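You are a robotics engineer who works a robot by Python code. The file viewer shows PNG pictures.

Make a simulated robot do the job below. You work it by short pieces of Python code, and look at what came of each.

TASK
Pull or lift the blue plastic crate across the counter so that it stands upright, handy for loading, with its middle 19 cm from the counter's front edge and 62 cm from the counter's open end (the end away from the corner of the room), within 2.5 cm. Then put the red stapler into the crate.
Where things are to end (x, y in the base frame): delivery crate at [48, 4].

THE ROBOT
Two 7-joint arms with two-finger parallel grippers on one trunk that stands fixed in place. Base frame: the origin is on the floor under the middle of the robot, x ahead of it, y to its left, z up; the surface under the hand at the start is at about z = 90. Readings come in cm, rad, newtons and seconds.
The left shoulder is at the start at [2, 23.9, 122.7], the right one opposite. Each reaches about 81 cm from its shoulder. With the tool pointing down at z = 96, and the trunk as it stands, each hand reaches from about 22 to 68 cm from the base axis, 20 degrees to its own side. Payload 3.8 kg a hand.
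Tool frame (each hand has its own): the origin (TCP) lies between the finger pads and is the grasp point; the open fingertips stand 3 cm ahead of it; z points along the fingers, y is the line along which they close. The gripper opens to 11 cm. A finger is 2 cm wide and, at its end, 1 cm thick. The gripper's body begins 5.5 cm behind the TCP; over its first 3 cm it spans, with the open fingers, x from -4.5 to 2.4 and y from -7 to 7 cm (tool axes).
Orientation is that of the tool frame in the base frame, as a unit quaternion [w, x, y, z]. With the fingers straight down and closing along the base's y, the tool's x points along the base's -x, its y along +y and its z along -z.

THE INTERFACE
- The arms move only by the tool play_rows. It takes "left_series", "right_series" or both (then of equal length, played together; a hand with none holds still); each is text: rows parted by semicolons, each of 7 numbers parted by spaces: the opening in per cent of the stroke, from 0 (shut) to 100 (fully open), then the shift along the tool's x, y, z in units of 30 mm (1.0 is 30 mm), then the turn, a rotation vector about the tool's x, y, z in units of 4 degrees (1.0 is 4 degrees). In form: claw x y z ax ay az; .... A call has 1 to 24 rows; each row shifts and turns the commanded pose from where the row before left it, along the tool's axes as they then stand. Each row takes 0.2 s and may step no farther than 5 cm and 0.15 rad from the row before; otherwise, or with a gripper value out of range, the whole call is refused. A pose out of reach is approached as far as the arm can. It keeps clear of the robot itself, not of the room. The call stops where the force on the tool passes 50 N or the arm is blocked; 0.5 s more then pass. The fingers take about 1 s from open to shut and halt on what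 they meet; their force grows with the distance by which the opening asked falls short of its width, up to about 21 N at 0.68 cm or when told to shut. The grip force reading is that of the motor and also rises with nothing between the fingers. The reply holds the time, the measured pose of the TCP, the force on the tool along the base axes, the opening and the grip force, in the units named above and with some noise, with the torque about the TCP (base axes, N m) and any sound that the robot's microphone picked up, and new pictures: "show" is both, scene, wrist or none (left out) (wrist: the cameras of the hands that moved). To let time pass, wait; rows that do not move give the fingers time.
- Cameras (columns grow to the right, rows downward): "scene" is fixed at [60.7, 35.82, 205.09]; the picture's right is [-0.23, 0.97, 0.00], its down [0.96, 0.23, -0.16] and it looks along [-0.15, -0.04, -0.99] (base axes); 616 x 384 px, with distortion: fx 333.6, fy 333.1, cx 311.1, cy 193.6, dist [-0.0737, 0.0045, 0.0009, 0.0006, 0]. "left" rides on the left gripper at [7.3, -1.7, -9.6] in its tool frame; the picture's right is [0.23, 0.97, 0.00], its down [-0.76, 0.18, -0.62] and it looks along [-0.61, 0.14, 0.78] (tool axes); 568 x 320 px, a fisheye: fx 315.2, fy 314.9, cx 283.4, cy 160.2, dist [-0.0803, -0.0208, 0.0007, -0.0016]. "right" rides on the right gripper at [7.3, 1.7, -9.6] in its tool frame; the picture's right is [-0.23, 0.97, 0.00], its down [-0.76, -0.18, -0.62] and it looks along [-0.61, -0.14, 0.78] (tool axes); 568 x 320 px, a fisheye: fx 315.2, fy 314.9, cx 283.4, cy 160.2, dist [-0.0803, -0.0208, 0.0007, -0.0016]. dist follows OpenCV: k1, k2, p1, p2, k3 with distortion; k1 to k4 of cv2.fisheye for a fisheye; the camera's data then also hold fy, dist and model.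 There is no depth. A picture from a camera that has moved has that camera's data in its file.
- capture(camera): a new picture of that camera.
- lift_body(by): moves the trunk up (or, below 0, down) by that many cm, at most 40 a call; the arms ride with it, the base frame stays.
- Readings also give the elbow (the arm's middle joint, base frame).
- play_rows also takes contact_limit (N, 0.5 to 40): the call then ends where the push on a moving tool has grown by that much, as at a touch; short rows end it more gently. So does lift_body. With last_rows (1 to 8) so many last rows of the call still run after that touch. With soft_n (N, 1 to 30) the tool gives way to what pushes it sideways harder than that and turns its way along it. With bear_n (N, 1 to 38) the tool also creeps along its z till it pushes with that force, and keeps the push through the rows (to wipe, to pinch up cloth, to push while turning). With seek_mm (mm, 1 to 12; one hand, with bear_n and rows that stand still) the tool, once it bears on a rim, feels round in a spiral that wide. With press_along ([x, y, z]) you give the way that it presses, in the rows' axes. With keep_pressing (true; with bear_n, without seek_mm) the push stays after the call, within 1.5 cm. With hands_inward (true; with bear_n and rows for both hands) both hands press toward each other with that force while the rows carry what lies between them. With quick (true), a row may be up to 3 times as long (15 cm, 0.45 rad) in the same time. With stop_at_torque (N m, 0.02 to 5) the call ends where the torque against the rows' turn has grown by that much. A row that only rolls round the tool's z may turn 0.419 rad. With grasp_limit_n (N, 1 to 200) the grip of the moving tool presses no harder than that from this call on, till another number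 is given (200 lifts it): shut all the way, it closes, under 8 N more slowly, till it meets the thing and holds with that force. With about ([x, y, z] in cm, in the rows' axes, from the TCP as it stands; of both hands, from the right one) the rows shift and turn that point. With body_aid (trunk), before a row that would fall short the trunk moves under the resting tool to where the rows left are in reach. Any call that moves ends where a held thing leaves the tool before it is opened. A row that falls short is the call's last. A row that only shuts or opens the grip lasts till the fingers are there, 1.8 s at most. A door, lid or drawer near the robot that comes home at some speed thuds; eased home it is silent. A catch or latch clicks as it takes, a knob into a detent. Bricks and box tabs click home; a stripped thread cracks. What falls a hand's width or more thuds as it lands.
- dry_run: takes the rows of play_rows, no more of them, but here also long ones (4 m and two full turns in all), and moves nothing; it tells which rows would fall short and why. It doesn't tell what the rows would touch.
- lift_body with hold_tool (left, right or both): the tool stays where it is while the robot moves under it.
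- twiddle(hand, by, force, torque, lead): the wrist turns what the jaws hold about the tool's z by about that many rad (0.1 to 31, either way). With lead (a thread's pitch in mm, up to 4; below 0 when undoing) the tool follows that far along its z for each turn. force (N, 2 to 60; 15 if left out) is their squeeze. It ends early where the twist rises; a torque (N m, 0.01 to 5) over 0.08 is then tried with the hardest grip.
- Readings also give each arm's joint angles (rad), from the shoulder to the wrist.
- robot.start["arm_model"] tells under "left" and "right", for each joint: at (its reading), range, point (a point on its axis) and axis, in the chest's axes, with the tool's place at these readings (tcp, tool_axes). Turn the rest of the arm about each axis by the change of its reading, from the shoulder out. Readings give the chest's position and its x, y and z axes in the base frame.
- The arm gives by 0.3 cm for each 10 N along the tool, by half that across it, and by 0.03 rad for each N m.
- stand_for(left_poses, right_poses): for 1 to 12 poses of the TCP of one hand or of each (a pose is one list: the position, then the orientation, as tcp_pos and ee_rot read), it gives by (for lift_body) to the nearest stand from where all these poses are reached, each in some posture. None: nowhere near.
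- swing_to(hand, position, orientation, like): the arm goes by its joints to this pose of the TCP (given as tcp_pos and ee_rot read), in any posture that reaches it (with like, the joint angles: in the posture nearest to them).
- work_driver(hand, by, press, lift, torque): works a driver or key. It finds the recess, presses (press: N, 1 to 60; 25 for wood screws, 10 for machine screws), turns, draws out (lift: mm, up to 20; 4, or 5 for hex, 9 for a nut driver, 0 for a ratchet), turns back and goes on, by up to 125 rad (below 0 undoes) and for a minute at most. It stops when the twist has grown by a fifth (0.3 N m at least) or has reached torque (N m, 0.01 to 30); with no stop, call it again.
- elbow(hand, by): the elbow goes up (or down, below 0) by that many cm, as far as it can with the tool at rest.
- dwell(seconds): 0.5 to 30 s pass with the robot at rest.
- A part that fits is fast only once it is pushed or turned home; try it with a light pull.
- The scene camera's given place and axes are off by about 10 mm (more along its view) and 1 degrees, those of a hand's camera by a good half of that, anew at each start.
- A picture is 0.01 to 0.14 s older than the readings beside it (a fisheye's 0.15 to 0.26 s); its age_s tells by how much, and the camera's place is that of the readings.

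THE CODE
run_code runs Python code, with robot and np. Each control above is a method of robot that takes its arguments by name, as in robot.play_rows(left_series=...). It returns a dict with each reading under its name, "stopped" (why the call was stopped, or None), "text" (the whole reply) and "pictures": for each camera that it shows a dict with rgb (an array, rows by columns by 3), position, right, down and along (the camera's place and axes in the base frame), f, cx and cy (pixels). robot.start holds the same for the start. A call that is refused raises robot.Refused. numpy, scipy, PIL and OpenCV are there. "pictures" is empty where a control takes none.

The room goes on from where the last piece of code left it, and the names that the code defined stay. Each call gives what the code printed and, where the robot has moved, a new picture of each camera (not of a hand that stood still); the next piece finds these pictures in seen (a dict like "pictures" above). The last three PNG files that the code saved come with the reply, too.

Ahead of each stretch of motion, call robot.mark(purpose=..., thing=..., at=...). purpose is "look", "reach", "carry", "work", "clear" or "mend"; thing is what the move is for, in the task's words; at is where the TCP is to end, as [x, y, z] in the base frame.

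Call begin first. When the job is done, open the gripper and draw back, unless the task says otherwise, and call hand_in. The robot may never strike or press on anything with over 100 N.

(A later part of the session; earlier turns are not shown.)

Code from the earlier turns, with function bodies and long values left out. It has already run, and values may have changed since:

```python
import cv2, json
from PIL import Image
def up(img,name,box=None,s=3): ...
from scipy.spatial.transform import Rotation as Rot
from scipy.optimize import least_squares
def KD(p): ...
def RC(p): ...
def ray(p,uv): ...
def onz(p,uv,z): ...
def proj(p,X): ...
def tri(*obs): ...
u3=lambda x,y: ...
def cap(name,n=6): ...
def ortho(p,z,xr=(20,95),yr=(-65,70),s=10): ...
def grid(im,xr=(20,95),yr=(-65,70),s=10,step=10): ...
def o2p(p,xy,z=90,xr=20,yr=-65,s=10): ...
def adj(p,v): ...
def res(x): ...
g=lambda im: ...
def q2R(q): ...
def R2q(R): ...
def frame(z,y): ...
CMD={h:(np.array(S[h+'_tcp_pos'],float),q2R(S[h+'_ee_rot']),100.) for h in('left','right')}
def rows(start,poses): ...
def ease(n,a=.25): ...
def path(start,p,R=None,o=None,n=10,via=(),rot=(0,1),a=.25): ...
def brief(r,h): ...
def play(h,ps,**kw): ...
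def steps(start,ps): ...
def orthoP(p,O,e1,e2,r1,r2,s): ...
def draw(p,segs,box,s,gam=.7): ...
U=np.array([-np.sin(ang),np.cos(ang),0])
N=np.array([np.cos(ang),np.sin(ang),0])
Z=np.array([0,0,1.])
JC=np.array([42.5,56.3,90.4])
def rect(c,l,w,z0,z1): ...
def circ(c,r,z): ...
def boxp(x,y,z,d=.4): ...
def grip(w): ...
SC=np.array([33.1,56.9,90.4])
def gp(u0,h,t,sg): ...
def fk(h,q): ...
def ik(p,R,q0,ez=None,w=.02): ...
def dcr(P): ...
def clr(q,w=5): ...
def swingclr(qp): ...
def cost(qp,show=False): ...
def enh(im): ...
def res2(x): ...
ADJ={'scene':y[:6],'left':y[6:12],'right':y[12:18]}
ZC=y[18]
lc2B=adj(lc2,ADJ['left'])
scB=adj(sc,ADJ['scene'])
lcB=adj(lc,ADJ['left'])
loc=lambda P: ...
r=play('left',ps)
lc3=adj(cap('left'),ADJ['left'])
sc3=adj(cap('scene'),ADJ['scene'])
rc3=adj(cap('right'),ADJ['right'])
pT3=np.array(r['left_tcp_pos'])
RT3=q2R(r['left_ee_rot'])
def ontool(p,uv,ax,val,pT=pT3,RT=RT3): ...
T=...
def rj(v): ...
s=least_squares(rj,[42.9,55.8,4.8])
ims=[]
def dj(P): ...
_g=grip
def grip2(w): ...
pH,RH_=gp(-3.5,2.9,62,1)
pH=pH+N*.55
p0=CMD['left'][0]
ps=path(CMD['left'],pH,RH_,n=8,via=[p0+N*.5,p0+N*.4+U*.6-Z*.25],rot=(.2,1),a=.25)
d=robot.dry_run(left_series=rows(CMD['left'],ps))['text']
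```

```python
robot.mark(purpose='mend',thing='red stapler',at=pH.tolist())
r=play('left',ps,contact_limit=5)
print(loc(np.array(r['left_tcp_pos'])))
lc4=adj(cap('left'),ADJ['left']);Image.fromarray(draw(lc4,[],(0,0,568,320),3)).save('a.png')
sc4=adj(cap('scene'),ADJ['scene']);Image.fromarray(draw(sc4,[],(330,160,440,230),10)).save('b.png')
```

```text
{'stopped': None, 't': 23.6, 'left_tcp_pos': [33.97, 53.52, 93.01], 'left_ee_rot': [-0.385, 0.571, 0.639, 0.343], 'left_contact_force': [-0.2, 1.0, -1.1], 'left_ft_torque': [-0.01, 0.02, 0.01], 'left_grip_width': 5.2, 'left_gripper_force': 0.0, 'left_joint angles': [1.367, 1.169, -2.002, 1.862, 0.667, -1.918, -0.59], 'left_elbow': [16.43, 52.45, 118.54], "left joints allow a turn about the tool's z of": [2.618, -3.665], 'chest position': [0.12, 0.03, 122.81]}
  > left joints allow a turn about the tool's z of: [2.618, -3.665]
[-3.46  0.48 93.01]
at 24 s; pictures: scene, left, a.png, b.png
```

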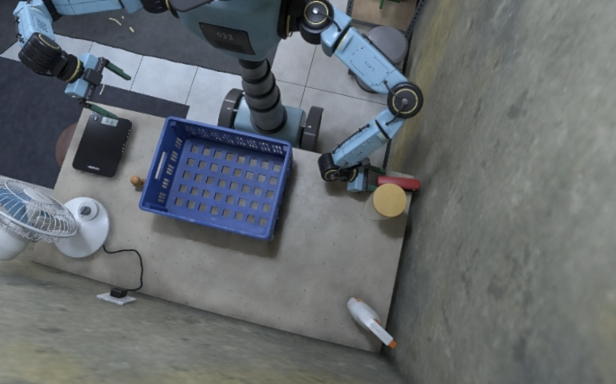

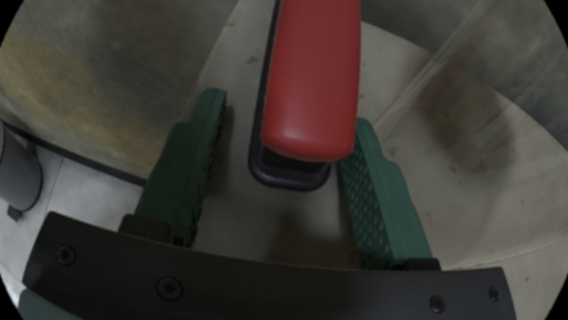

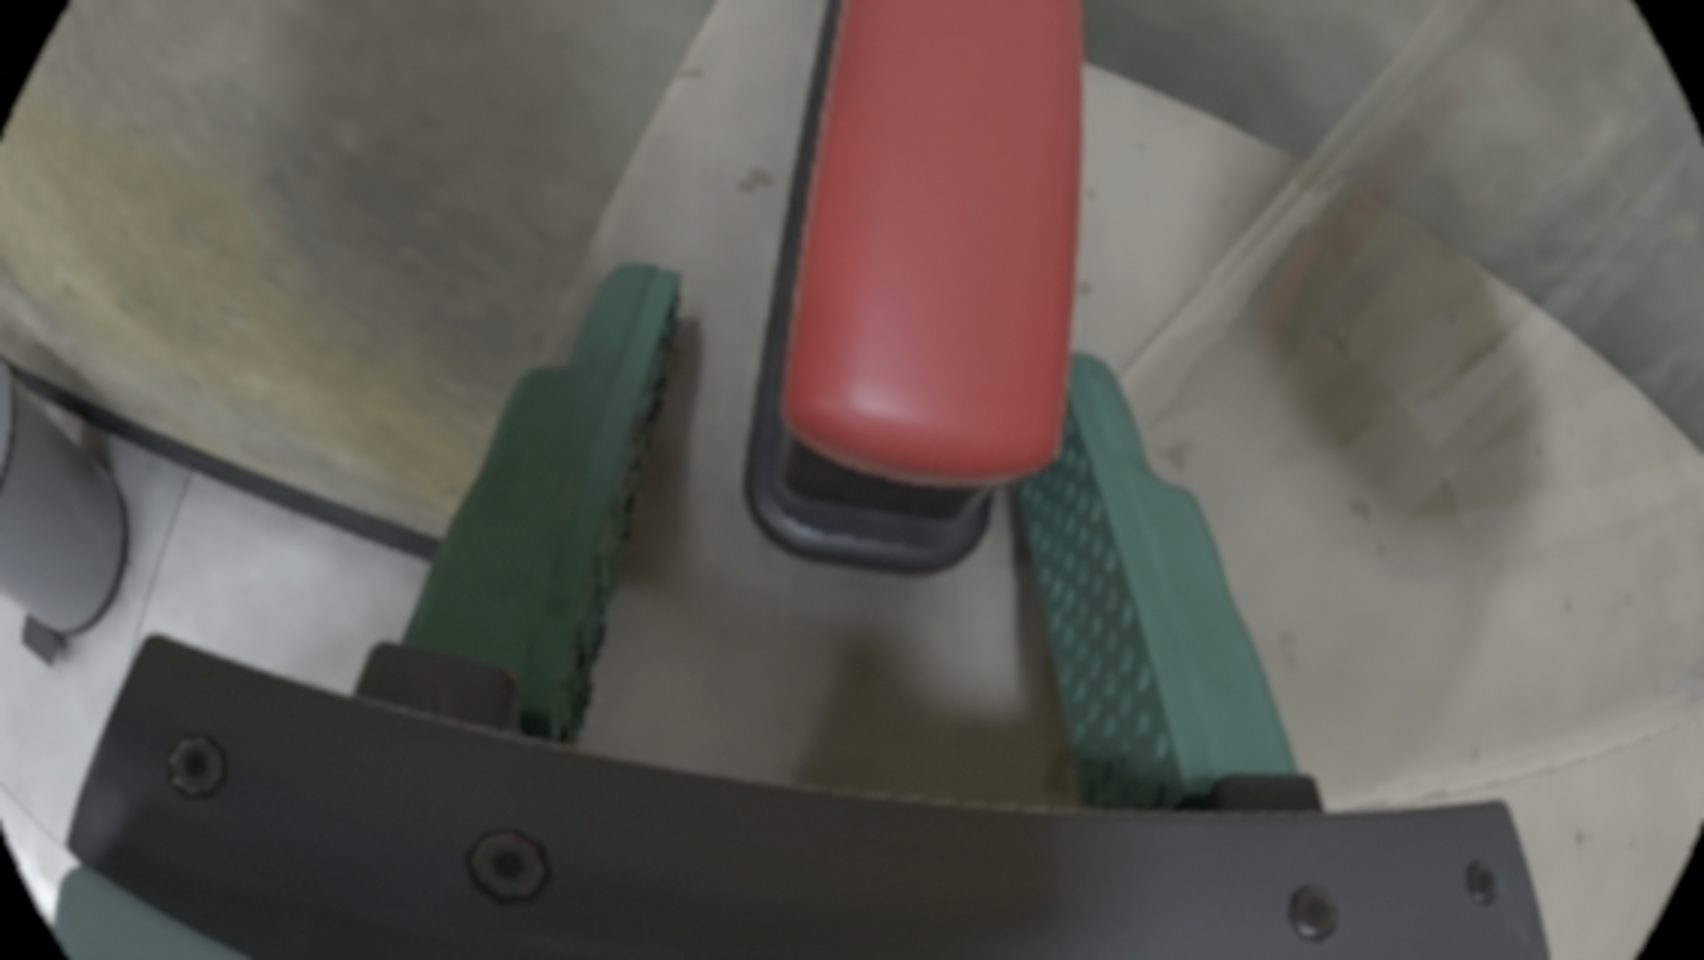

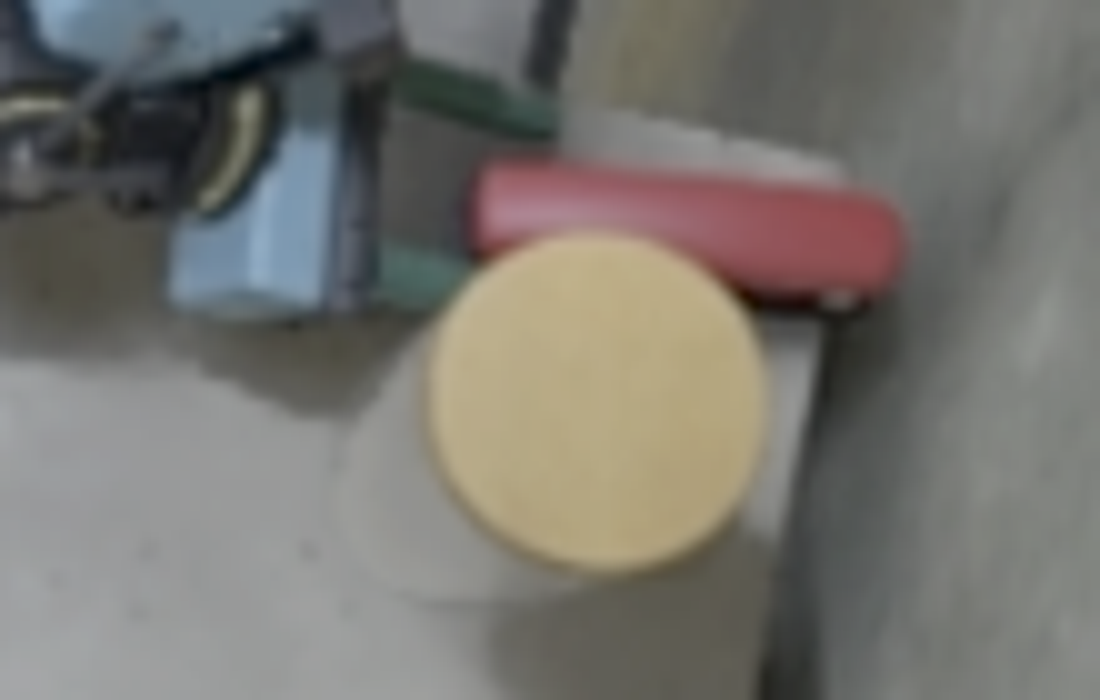

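```python
robot.mark(purpose='reach',thing='red stapler',at=pH.tolist())
r=play('left',[(pH,RH_,0)])
lc5=adj(cap('left'),ADJ['left'])
if r['left_grip_width']>2.9:
    pL=pH-U*6+Z*2.2-N*.4
    robot.mark(purpose='carry',thing='red stapler',at=pL.tolist())
    r=play('left',path(CMD['left'],pL,n=7,a=.3))
    lc6=adj(cap('left'),ADJ['left'])
    Image.fromarray(np.hstack([draw(lc5,[],(150,0,450,280),3),draw(lc6,[],(150,0,450,280),3)])).save('a.png')
```

```text
{'stopped': None, 't': 24.4, 'left_tcp_pos': [34.0, 53.51, 93.06], 'left_ee_rot': [-0.384, 0.571, 0.639, 0.344], 'left_contact_force': [-0.2, -0.2, 2.4], 'left_mean force': [0.41, -0.19, 1.23], 'left_ft_torque': [0.01, -0.08, -0.03], 'left_grip_width': 3.33, 'left_gripper_force': 21.0, 'left_joint angles': [1.367, 1.169, -2.002, 1.862, 0.663, -1.92, -0.586], 'left_elbow': [16.43, 52.45, 118.54], "left joints allow a turn about the tool's z of": [2.618, -3.665], 'chest position': [0.1, 0.01, 122.81]}
  > left joints allow a turn about the tool's z of: [2.618, -3.665]
{'stopped': None, 't': 26.3, 'left_tcp_pos': [34.2, 47.39, 95.2], 'left_ee_rot': [-0.383, 0.573, 0.639, 0.341], 'left_contact_force': [0.3, -0.2, -2.5], 'left_ft_torque': [-0.17, -0.01, -0.01], 'left_grip_width': 3.33, 'left_gripper_force': 21.5, 'left_joint angles': [1.555, 1.031, -2.176, 1.962, 0.867, -2.005, -0.417], 'left_elbow': [20.68, 50.23, 120.93], "left joints allow a turn about the tool's z of": [2.618, -3.316], 'chest position': [-0.07, 0.08, 122.66]}
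  > left joints allow a turn about the tool's z of: [2.618, -3.316]
at 26 s; pictures: scene, left, a.png
```

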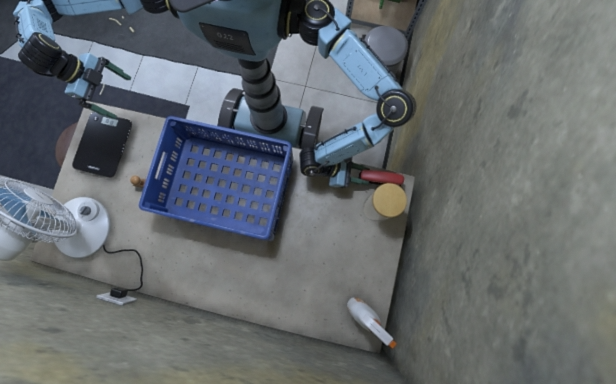

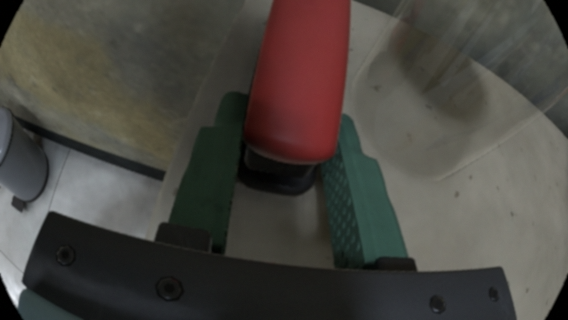

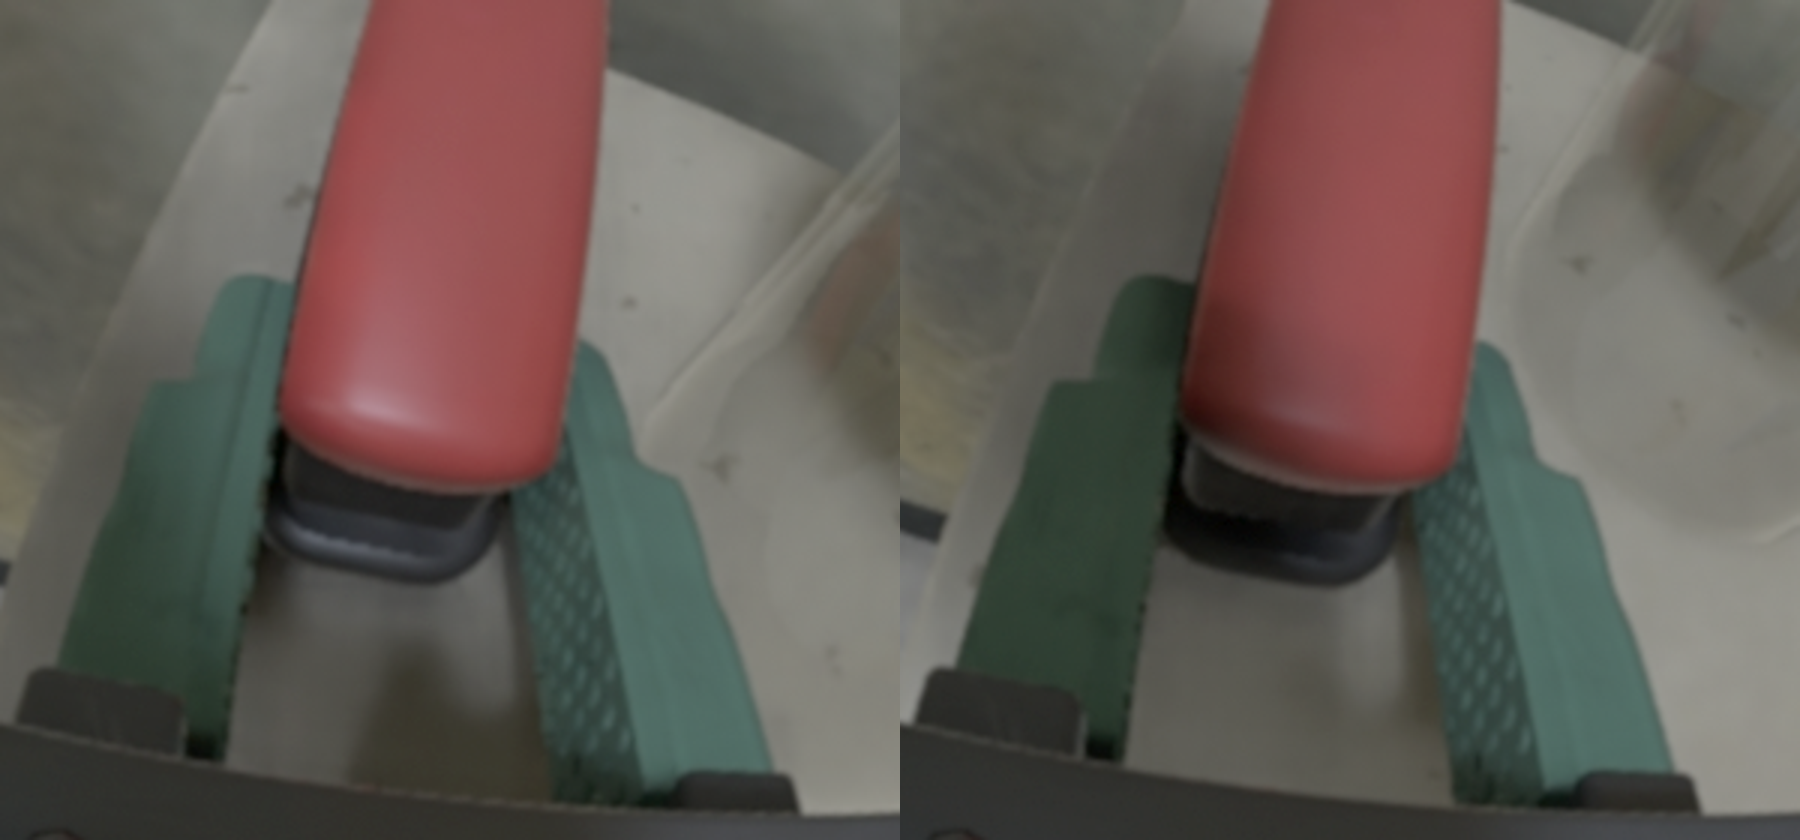

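```python
sc6=adj(cap('scene'),ADJ['scene'])
kw=dict(xr=(24,72),yr=(-26,44),s=20)
Image.fromarray(grid(ortho(sc6,107.1,**kw),step=5,**kw)).save('c.png')
# stapler in tool frame
b=boxp((-3.8,10.8),(-1.35,2.35),(0,5),.8);STP=RH_.inv().apply(SC+b[:,:1]*U+b[:,1:2]*N+b[:,2:]*Z-pH)
GP=np.vstack(list(grip2(3.4).values()))[::5]
qn=np.array(r['left_joint angles'])
def pose(x,y,yaw,t,z=93.9):
    return np.array([x,y,z]),Rot.from_euler('z',yaw-6.5,degrees=True)*gp(0,0,t,1)[1]
out=[]
for t in(62,54):
  for yaw in(10,0,-10,-20,-30):
    best=None
    for x_ in(46,48,50,52,54):
      for y_ in(6,7,8,9):
        p,R=pose(x_,y_,yaw,t);Rs=pose(x_,y_,yaw,62)[1]
        a=dcr(p+R.apply(GP));s_=dcr(p+Rs.apply(STP))
        if min(a,s_)<.4: continue
        fa=[]
        for ez in(121,126):
            q,e=ik(p,R,np.array([1.74,-.2,-2.45,1.2,1.7,-1.6,-.5]),ez=ez);pts=fk('left',q)[2];fa.append(dcr(np.linspace(pts[3],pts[5],30))-4.2)
        sc_=min(a,s_,fa[0])-10*e
        if best is None or sc_>best[0]: best=(sc_,x_,y_,round(a,1),round(s_,1),np.round(fa,1),q,pts[3])
    print(t,yaw,best)
```

```text
62 10 (np.float64(-4.825154727217676), 46, 8, np.float64(1.4), np.float64(0.6), array([2.6, 2.7]), array([ 1.5 , -0.35, -2.45,  0.75,  1.78, -1.96, -0.42]), array([ 31.39,  11.02, 118.31]))
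62 0 (np.float64(0.3878335098857442), 46, 8, np.float64(1.3), np.float64(0.7), array([2., 2.]), array([ 1.56, -0.35, -2.47,  0.91,  1.72, -1.88, -0.43]), array([ 31.61,  11.07, 120.01]))
62 -10 (np.float64(0.42540377461079315), 46, 8, np.float64(1.6), np.float64(0.6), array([1.8, 1.9]), array([ 1.64, -0.35, -2.5 ,  1.1 ,  1.68, -1.77, -0.42]), array([ 31.76,  11.14, 122.32]))
62 -20 (np.float64(1.2240904795921443), 48, 7, np.float64(1.4), np.float64(1.9), array([1.4, 1.5]), array([ 1.64, -0.35, -2.49,  1.13,  1.54, -1.71, -0.5 ]), array([ 31.75,  11.12, 122.55]))
62 -30 (np.float64(1.3338106709449276), 50, 8, np.float64(3.2), np.float64(1.7), array([1.4, 1.5]), array([ 1.69, -0.31, -2.52,  1.25,  1.42, -1.6 , -0.53]), array([ 32.25,  12.43, 123.98]))
54 10 (np.float64(1.2838031313557474), 46, 7, np.float64(1.8), np.float64(1.6), array([2.7, 2.7]), array([ 1.57, -0.35, -2.47,  0.82,  1.9 , -1.83, -0.39]), array([ 31.65,  11.08, 120.48]))
54 0 (np.float64(1.47218706700106), 46, 7, np.float64(1.6), np.float64(1.7), array([2.4, 2.4]), array([ 1.65, -0.35, -2.5 ,  0.99,  1.86, -1.72, -0.41]), array([ 31.76,  11.14, 122.72]))
54 -10 (np.float64(1.5405202878036555), 46, 7, np.float64(2.0), np.float64(1.6), array([2.7, 2.7]), array([ 1.72, -0.35, -2.52,  1.16,  1.79, -1.63, -0.42]), array([ 31.74,  11.23, 124.68]))
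54 -20 (np.float64(1.8883091677586743), 48, 7, np.float64(2.7), np.float64(1.9), array([2.7, 3. ]), array([ 1.74, -0.33, -2.52,  1.21,  1.67, -1.55, -0.5 ]), array([ 31.9 ,  11.73, 125.29]))
54 -30 (np.float64(2.5705136043741716), 50, 7, np.float64(3.7), np.float64(2.6), array([2.6, 2.8]), array([ 1.76, -0.3 , -2.52,  1.27,  1.53, -1.47, -0.56]), array([ 32.16,  12.57, 125.91]))
at 26 s; pictures: c.png
```

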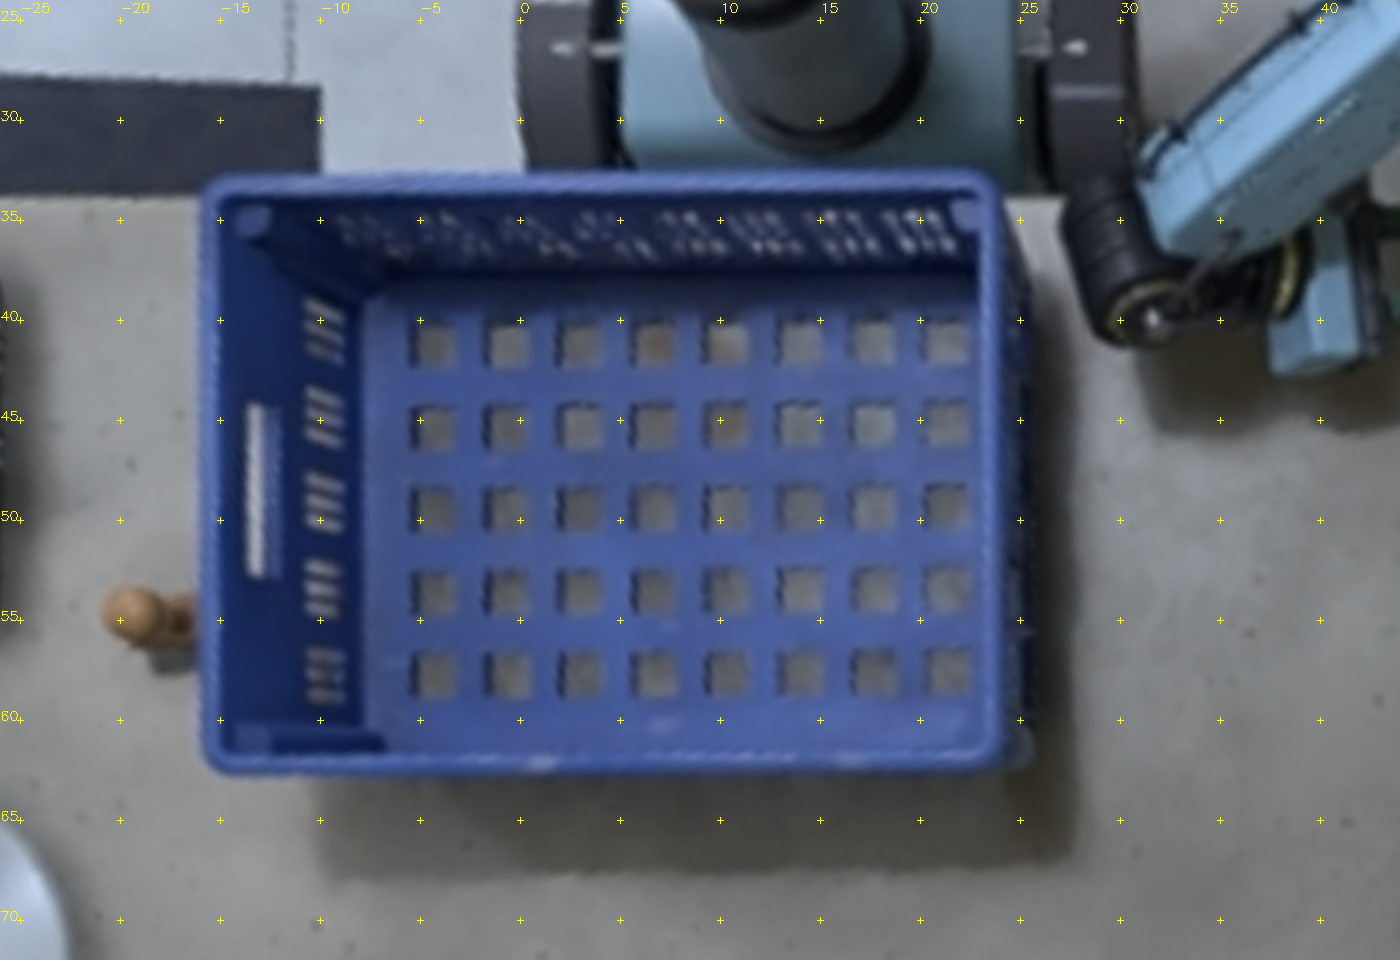

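```python
CC=np.array([47.7,3.9])
for up_ in(0,8,12):
  CH=np.array([0,0,122.7+up_])
  for t in(58,52):
    for yaw,x_,y_ in((-20,49,6.5),(-25,50,7),(-30,50.5,7),(-35,50,7)):
        p,R=pose(x_,y_,yaw,t,94.0);Rs=pose(x_,y_,yaw,62)[1]
        a=dcr(p+R.apply(GP));s_=dcr(p+Rs.apply(STP));fa=[]
        for ez in(121,130):
            q,e=ik(p,R,np.array([1.6,-.2,-2.45,1.1,1.7,-1.6,-.5]),ez=ez+up_);pts=fk('left',q)[2];fa.append(dcr(np.linspace(pts[3],pts[5],30))-4.2)
        print(up_,t,yaw,round(a,1),round(s_,1),np.round(fa,1),round(e,2),q,pts[3])
CH=np.array([0,0,122.7])
```

```text
0 58 -20 1.6 2.3 [2.2 2.3] 0.03 [ 1.67 -0.35 -2.5   1.11  1.59 -1.64 -0.54] [ 31.75  11.13 123.24]
0 58 -25 2.5 2.1 [2.2 2.4] 0.02 [ 1.7  -0.34 -2.52  1.16  1.54 -1.58 -0.56] [ 31.95  11.65 124.03]
0 58 -30 3.2 2.5 [1.9 2.1] 0.02 [ 1.72 -0.32 -2.52  1.22  1.48 -1.54 -0.57] [ 32.1   12.12 124.67]
0 58 -35 2.0 2.0 [1.  1.1] 0.01 [ 1.75 -0.31 -2.52  1.33  1.43 -1.5  -0.54] [ 32.18  12.56 125.74]
0 52 -20 2.6 2.3 [3.2 3.3] 0.02 [ 1.73 -0.33 -2.52  1.16  1.68 -1.53 -0.54] [ 31.88  11.67 125.22]
0 52 -25 3.6 2.1 [3.2 3.6] 0.01 [ 1.75 -0.31 -2.52  1.21  1.62 -1.48 -0.57] [ 32.13  12.43 125.72]
0 52 -30 4.2 2.5 [2.9 3.3] 0.01 [ 1.77 -0.29 -2.52  1.27  1.55 -1.44 -0.58] [ 32.23  12.87 126.29]
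0 52 -35 2.7 2.0 [2.  2.2] 0.01 [ 1.8  -0.28 -2.52  1.36  1.49 -1.39 -0.56] [ 32.25  13.29 127.29]
8 58 -20 1.6 2.3 [1.9 2. ] 0.08 [ 1.38 -0.35 -2.46  0.85  1.37 -1.66 -0.58] [ 30.62  11.04 122.7 ]
8 58 -25 2.5 2.1 [2.1 2.2] 0.05 [ 1.42 -0.34 -2.52  0.92  1.37 -1.58 -0.59] [ 31.06  11.37 123.84]
8 58 -30 3.2 2.5 [1.9 1.9] 0.05 [ 1.44 -0.32 -2.52  0.99  1.31 -1.54 -0.59] [ 31.47  11.98 124.52]
8 58 -35 2.0 2.0 [1.1 1.1] 0.04 [ 1.48 -0.3  -2.52  1.11  1.25 -1.52 -0.56] [ 31.95  12.7  125.56]
8 52 -20 2.6 2.3 [3.3 3.4] 0.05 [ 1.47 -0.34 -2.52  0.94  1.52 -1.53 -0.56] [ 31.38  11.44 125.18]
8 52 -25 3.6 2.1 [3.5 3.5] 0.04 [ 1.49 -0.32 -2.52  1.    1.45 -1.49 -0.58] [ 31.81  12.25 125.75]
8 52 -30 4.2 2.5 [3.2 3.2] 0.04 [ 1.51 -0.3  -2.52  1.06  1.39 -1.45 -0.59] [ 32.1   12.8  126.33]
8 52 -35 2.7 2.0 [2.3 2.3] 0.03 [ 1.54 -0.28 -2.52  1.17  1.33 -1.42 -0.56] [ 32.46  13.45 127.28]
12 58 -20 1.6 2.3 [1. 1.] 0.15 [ 1.18 -0.35 -2.32  0.63  1.12 -1.67 -0.67] [ 28.49  10.76 121.49]
12 58 -25 2.5 2.1 [1.5 1.5] 0.12 [ 1.25 -0.35 -2.47  0.72  1.23 -1.58 -0.65] [ 29.38  11.07 123.12]
12 58 -30 3.2 2.5 [1.5 1.5] 0.07 [ 1.29 -0.34 -2.52  0.81  1.23 -1.52 -0.64] [ 29.99  11.46 124.18]
12 58 -35 2.0 2.0 [0.8 0.8] 0.06 [ 1.34 -0.31 -2.52  0.96  1.17 -1.5  -0.59] [ 30.79  12.41 125.34]
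12 52 -20 2.6 2.3 [3. 3.] 0.1 [ 1.31 -0.35 -2.49  0.76  1.4  -1.53 -0.61] [ 30.01  11.11 124.67]
12 52 -25 3.6 2.1 [3.2 3.2] 0.07 [ 1.34 -0.33 -2.52  0.83  1.37 -1.47 -0.62] [ 30.57  11.77 125.46]
12 52 -30 4.2 2.5 [3. 3.] 0.06 [ 1.36 -0.31 -2.52  0.9   1.31 -1.44 -0.63] [ 31.03  12.41 126.11]
12 52 -35 2.7 2.0 [2.1 2.1] 0.05 [ 1.4  -0.28 -2.52  1.03  1.25 -1.41 -0.59] [ 31.62  13.23 127.13]
at 26 s; pictures: none, as the robot has not moved
```

```python
pV,RV=pose(50,7,-26,54,115)
p0=CMD['left'][0]
base=path(CMD['left'],pV,n=24,via=[[34.3,47.5,113],[36,45,119],[46,26,116]],a=.2)
sm=lambda v:(lambda c:c*c*(3-2*c))(np.clip(v,0,1))
ps=[(p,pose(0,0,6.5-32.5*sm((s-.2)/.75),62-8*sm(s/.3))[1],0) for (p,_,_),s in zip(base,ease(24,.2))]
cl=np.array([[dj(p+R.apply(np.vstack([GP,STP]))),dcr(p+R.apply(GP)),dcr(p+R.apply(STP)),(p+R.apply(STP))[:,2].min()-ZC] for p,R,o in ps])
print(cl.T.round(1),steps(CMD['left'],ps))
d=robot.dry_run(left_series=rows(CMD['left'],ps))['text'];print(d)
d2=robot.dry_run(left_series=rows(CMD['left'],ps[1::2]+[(pV-Z*10,RV,0),(pV-Z*21,RV,0)]))['text'];print(d2)
if 'every row' in d and 'every row' in d2 and cl.min()>1.2:
    robot.mark(purpose='carry',thing='red stapler',at=[50,7,94.2])
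    r=play('left',ps)
    lc7=adj(cap('left'),ADJ['left']);sc7=adj(cap('scene'),ADJ['scene']);rc7=adj(cap('right'),ADJ['right'])
    Image.fromarray(np.hstack([draw(lc6,[],(150,0,450,280),3),draw(lc7,[],(150,0,450,280),3)])).save('a.png')
    Image.fromarray(draw(sc7,[],(90,40,330,260),5)).save('b.png')
    Image.fromarray(draw(rc7,[],(0,0,568,320),3)).save('c.png')
```

```text
[[ 2.7  2.7  2.6  2.6  2.5  2.   1.6  1.1  0.2  0.2  1.3  2.1  2.7  4.3  6.8 10.1 13.8 17.7 21.8 25.6 28.6 30.6 31.9 32.3]
 [ 1.8  1.8  1.8  2.6  4.5  6.5  8.6 10.3 11.2 11.  10.8 10.2  9.3  8.5  8.3  7.7  6.2  5.9  6.6  8.7 10.7 10.2  9.9  9.8]
 [23.  23.  22.9 22.7 22.4 21.8 21.1 20.2 19.1 17.9 16.4 14.6 12.6 10.4  8.2  6.4  5.6  4.9  4.1  3.3  3.   3.   3.6  3.8]
 [ 2.6  3.7  5.4  7.4  9.7 11.8 13.6 15.3 16.9 18.2 19.3 20.  20.6 21.  21.2 21.2 21.1 20.9 20.7 20.4 20.3 20.1 20.1 20. ]] (np.float64(3.915724312595327), 0.05896216142390989)
every row is in reach
every row is in reach
at 26 s; pictures: scene
```

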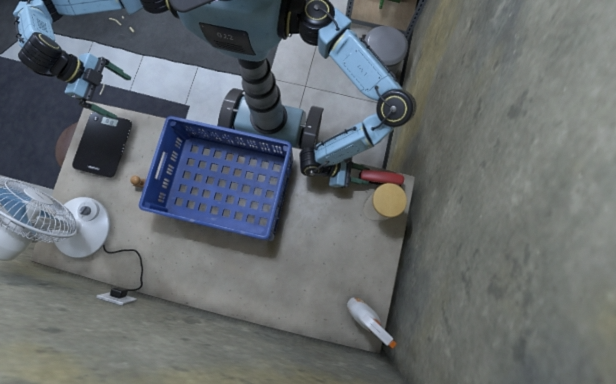

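```python
def bez(ctrl,ss):
    t=np.linspace(0,1,400);c=np.array(ctrl,float)[:,None,:].repeat(400,1)
    while len(c)>1:c=c[:-1]*(1-t)[None,:,None]+c[1:]*t[None,:,None]
    c=c[0];L=np.r_[0,np.cumsum(np.linalg.norm(np.diff(c,axis=0),axis=1))];L/=L[-1]
    return np.array([np.interp(ss,L,c[:,i]) for i in range(3)]).T
ss=ease(24,.2);pts_=bez([p0,[34,47.5,113],[33,45,119],[43,26,116.5],pV],ss)
ps=[(p,pose(0,0,6.5-32.5*sm((s-.25)/.72),62-8*sm(s/.28))[1],0) for p,s in zip(pts_,ss)]
cl=np.array([[dj(p+R.apply(np.vstack([GP,STP]))),dcr(p+R.apply(GP)),dcr(p+R.apply(STP)),(p+R.apply(STP))[:,2].min()-ZC] for p,R,o in ps])
print(cl.T.round(1),steps(CMD['left'],ps))
d=robot.dry_run(left_series=rows(CMD['left'],ps))['text'];print(d)
d2=robot.dry_run(left_series=rows(CMD['left'],ps[1::2]+[(pV-Z*10,RV,0),(pV-Z*21,RV,0)]))['text'];print(d2)
if 'every row' in d and 'every row' in d2 and cl.min()>1.4:
    robot.mark(purpose='carry',thing='red stapler',at=[50,7,94.2])
    r=play('left',ps)
    lc7=adj(cap('left'),ADJ['left']);sc7=adj(cap('scene'),ADJ['scene']);rc7=adj(cap('right'),ADJ['right'])
    Image.fromarray(np.hstack([draw(lc6,[],(150,0,450,280),3),draw(lc7,[],(150,0,450,280),3)])).save('a.png')
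    Image.fromarray(draw(sc7,[],(90,40,330,260),5)).save('b.png')
    Image.fromarray(draw(rc7,[],(0,0,568,320),3)).save('c.png')
```

```text
[[ 2.7  2.7  2.7  2.8  2.8  2.6  2.5  2.2  1.5  2.   2.9  4.4  6.7  9.1 11.7 14.7 17.8 21.  24.3 27.2 29.5 31.1 32.  32.3]
 [ 1.8  1.8  1.9  2.4  4.4  6.6  9.2 11.2 11.  10.6  9.7  8.7  8.5  8.6  6.9  6.2  6.1  6.8  8.3 10.  10.8 10.3 10.   9.8]
 [23.  23.  22.9 22.8 22.4 21.8 20.8 19.3 17.5 15.4 13.2 10.9  8.7  7.   6.1  5.6  5.   4.3  3.6  3.1  3.   3.2  3.7  3.8]
 [ 2.5  3.4  4.9  6.8  9.2 11.6 14.1 16.6 18.6 19.9 20.7 21.1 21.3 21.4 21.4 21.2 21.1 20.9 20.6 20.4 20.3 20.1 20.1 20. ]] (np.float64(3.043082609370374), 0.06122191587856709)
every row is in reach
every row is in reach
{'stopped': None, 't': 31.4, 'left_tcp_pos': [49.98, 6.94, 114.95], 'left_ee_rot': [-0.24, 0.755, 0.473, 0.386], 'left_contact_force': [0.2, 0.8, -1.7], 'left_ft_torque': [-0.13, 0.06, -0.01], 'left_grip_width': 3.33, 'left_gripper_force': 21.2, 'left_joint angles': [2.047, -0.084, -2.094, 1.384, 1.532, -1.864, -0.773], 'left_elbow': [30.99, 18.74, 136.07], "left joints allow a turn about the tool's z of": [2.094, -3.665], 'chest position': [-0.07, 0.07, 122.61]}
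  > left joints allow a turn about the tool's z of: [2.094, -3.665]
at 31 s; pictures: scene, left, a.png, b.png, c.png
```

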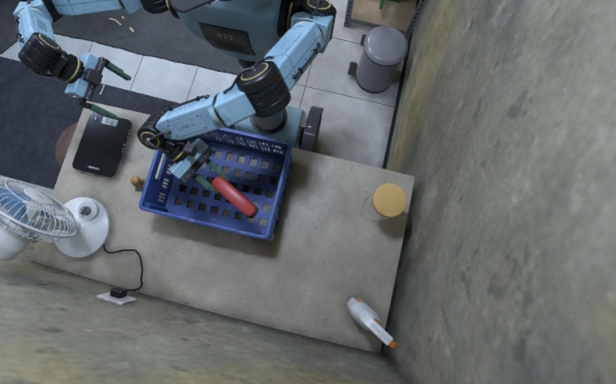

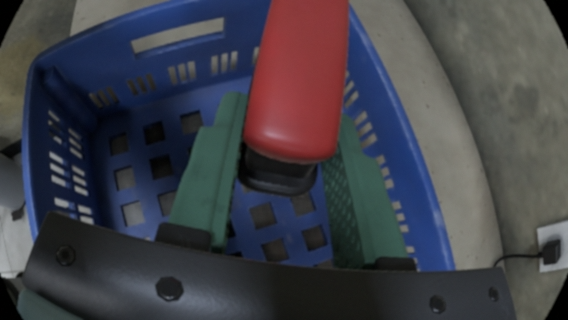

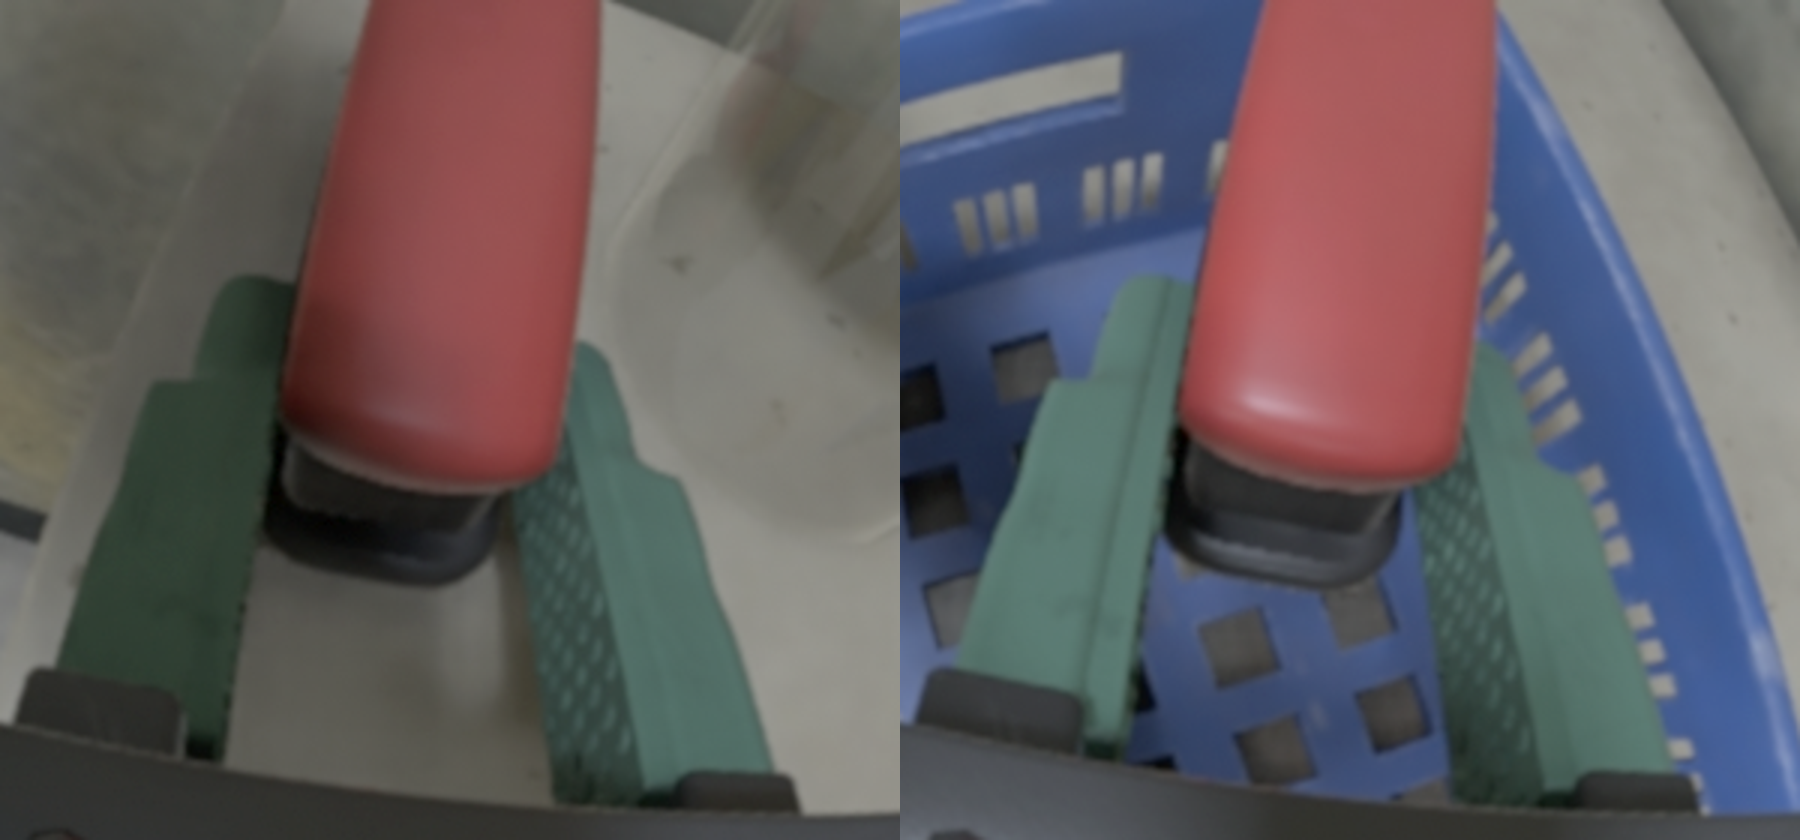

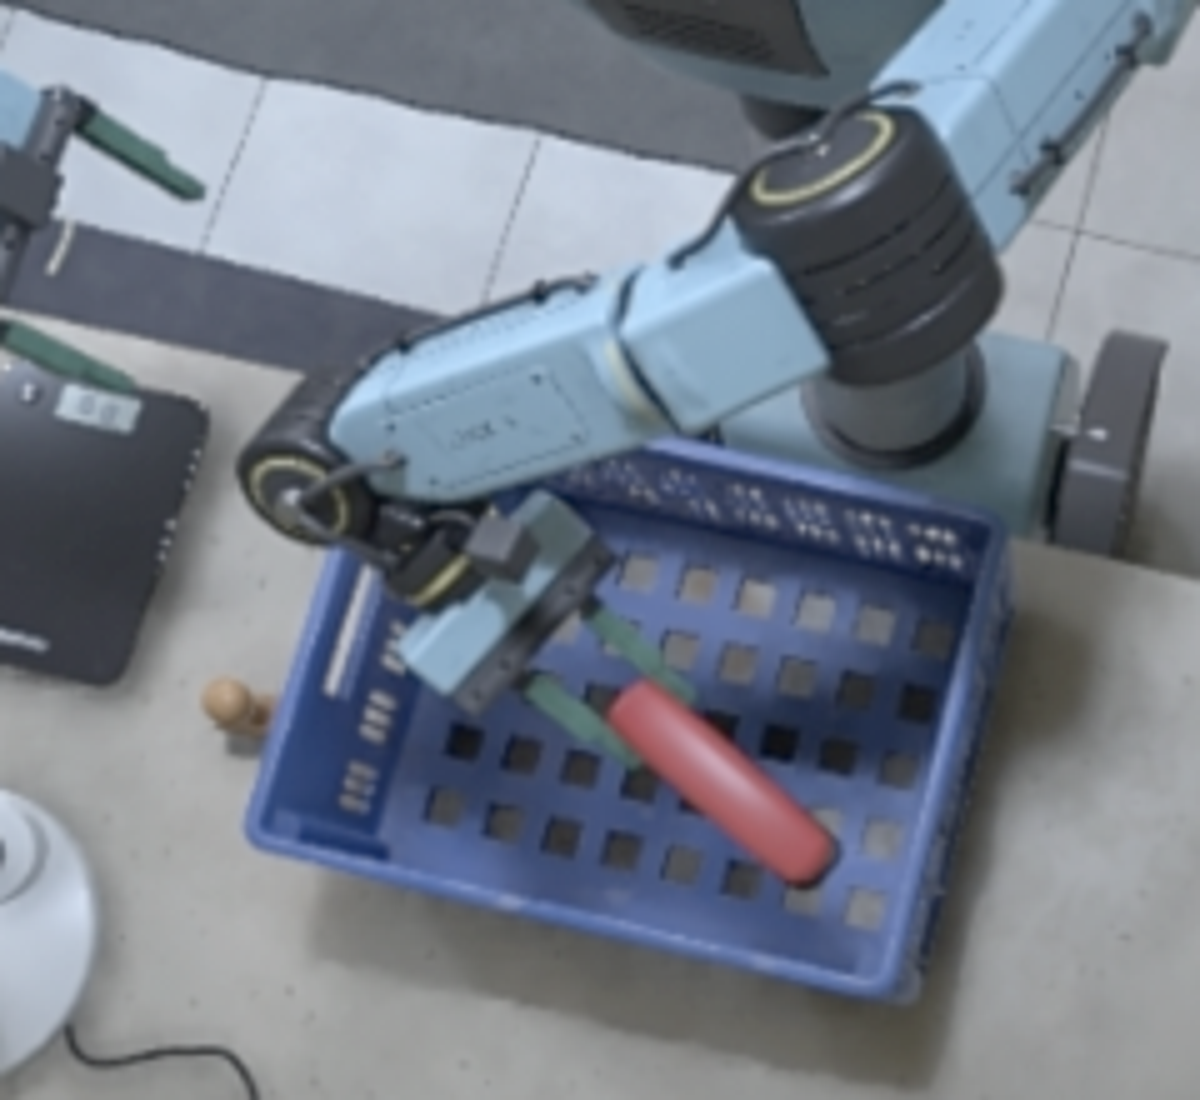

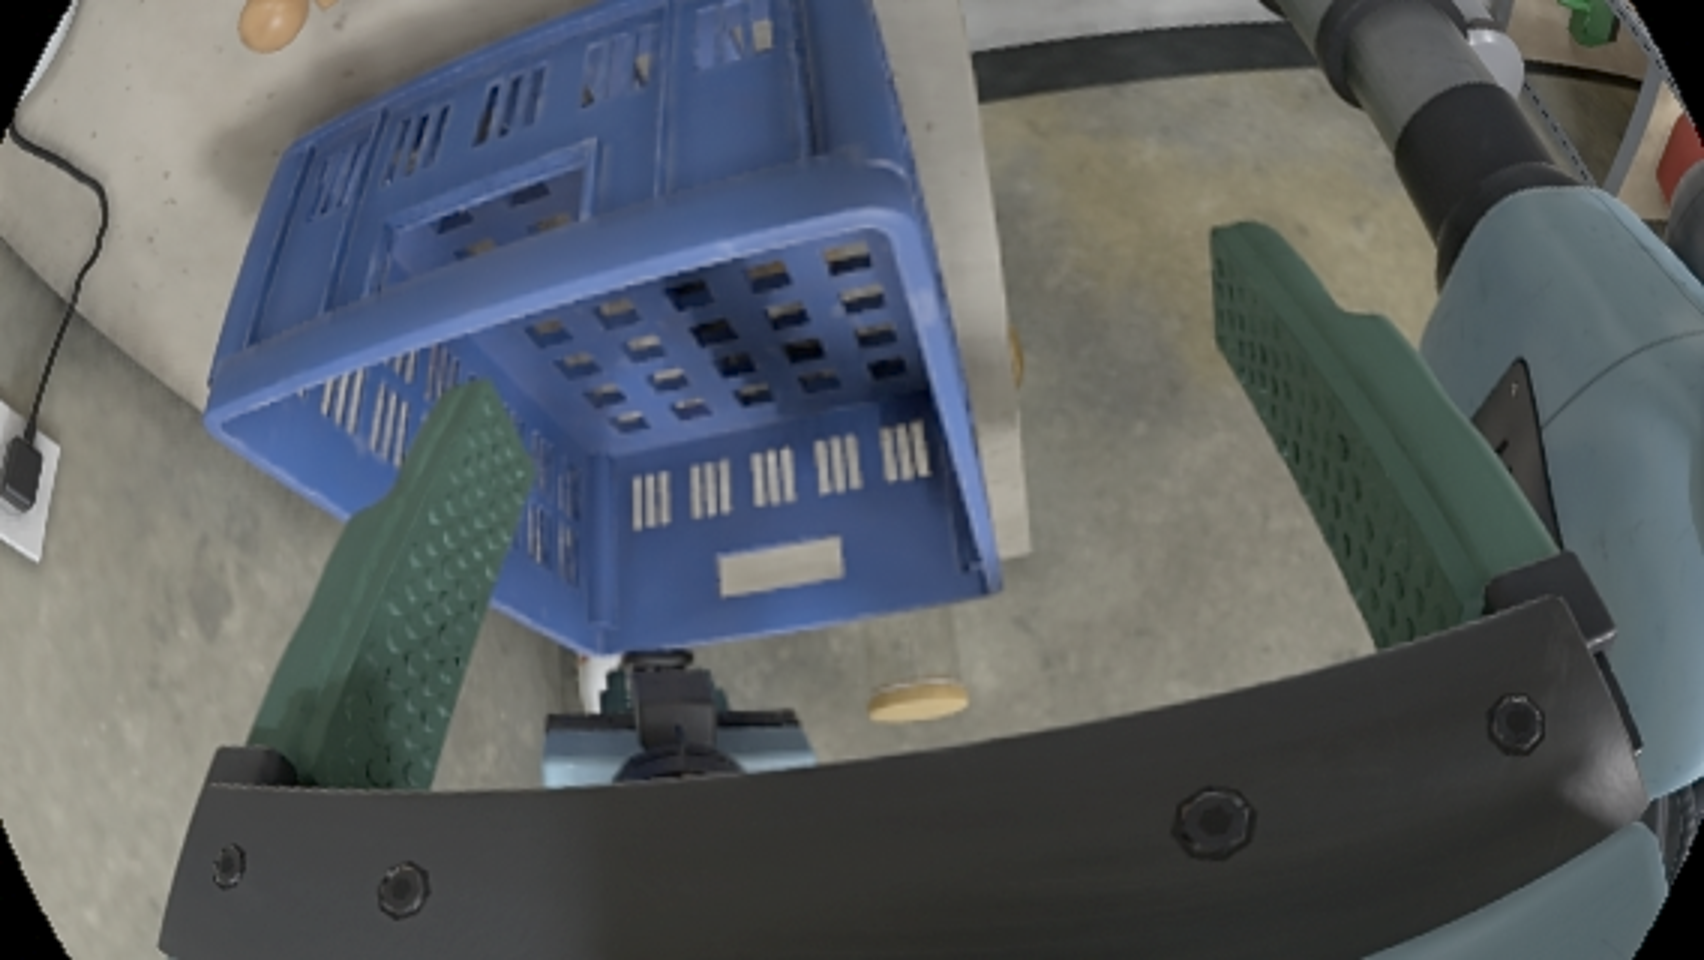

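```python
robot.mark(purpose='carry',thing='red stapler',at=[50,7,94.2])
r=play('left',path(CMD['left'],np.array([50,7,97.3]),n=12,a=.3))
q=np.array(r['left_joint angles']);p,R,pts=fk('left',q)
print('forearm',dcr(np.linspace(pts[3],pts[5],30))-4.2,'3 lower',dcr(np.linspace(pts[3]-Z*2,pts[5]-Z*3.3,30))-4.2,'hand',dcr(p+R.apply(GP)),'lowest',(np.array(r['left_tcp_pos'])+R.apply(STP))[:,2].min())
lc8=adj(cap('left'),ADJ['left']);sc8=adj(cap('scene'),ADJ['scene']);rc8=adj(cap('right'),ADJ['right'])
Image.fromarray(draw(lc8,[],(0,0,568,320),3)).save('a.png')
Image.fromarray(draw(lc7,[],(0,0,568,320),3)).save('b.png')
Image.fromarray(draw(rc8,[],(0,0,568,320),3)).save('c.png')
```

```text
{'stopped': None, 't': 34.2, 'left_tcp_pos': [49.99, 6.97, 97.06], 'left_ee_rot': [-0.24, 0.755, 0.473, 0.385], 'left_contact_force': [-0.4, -0.5, -2.6], 'left_ft_torque': [-0.11, 0.06, 0.0], 'left_grip_width': 3.33, 'left_gripper_force': 20.7, 'left_joint angles': [1.691, -0.169, -2.25, 1.269, 1.36, -1.719, -0.593], 'left_elbow': [33.49, 16.09, 124.54], "left joints allow a turn about the tool's z of": [2.269, -3.665], 'chest position': [-0.07, 0.09, 122.61]}
  > left joints allow a turn about the tool's z of: [2.269, -3.665]
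forearm 4.084661394440668 3 lower 3.0412997100452595 hand 3.431142725601033 lowest 92.20189116985631
at 34 s; pictures: scene, left, a.png, b.png, c.png
```

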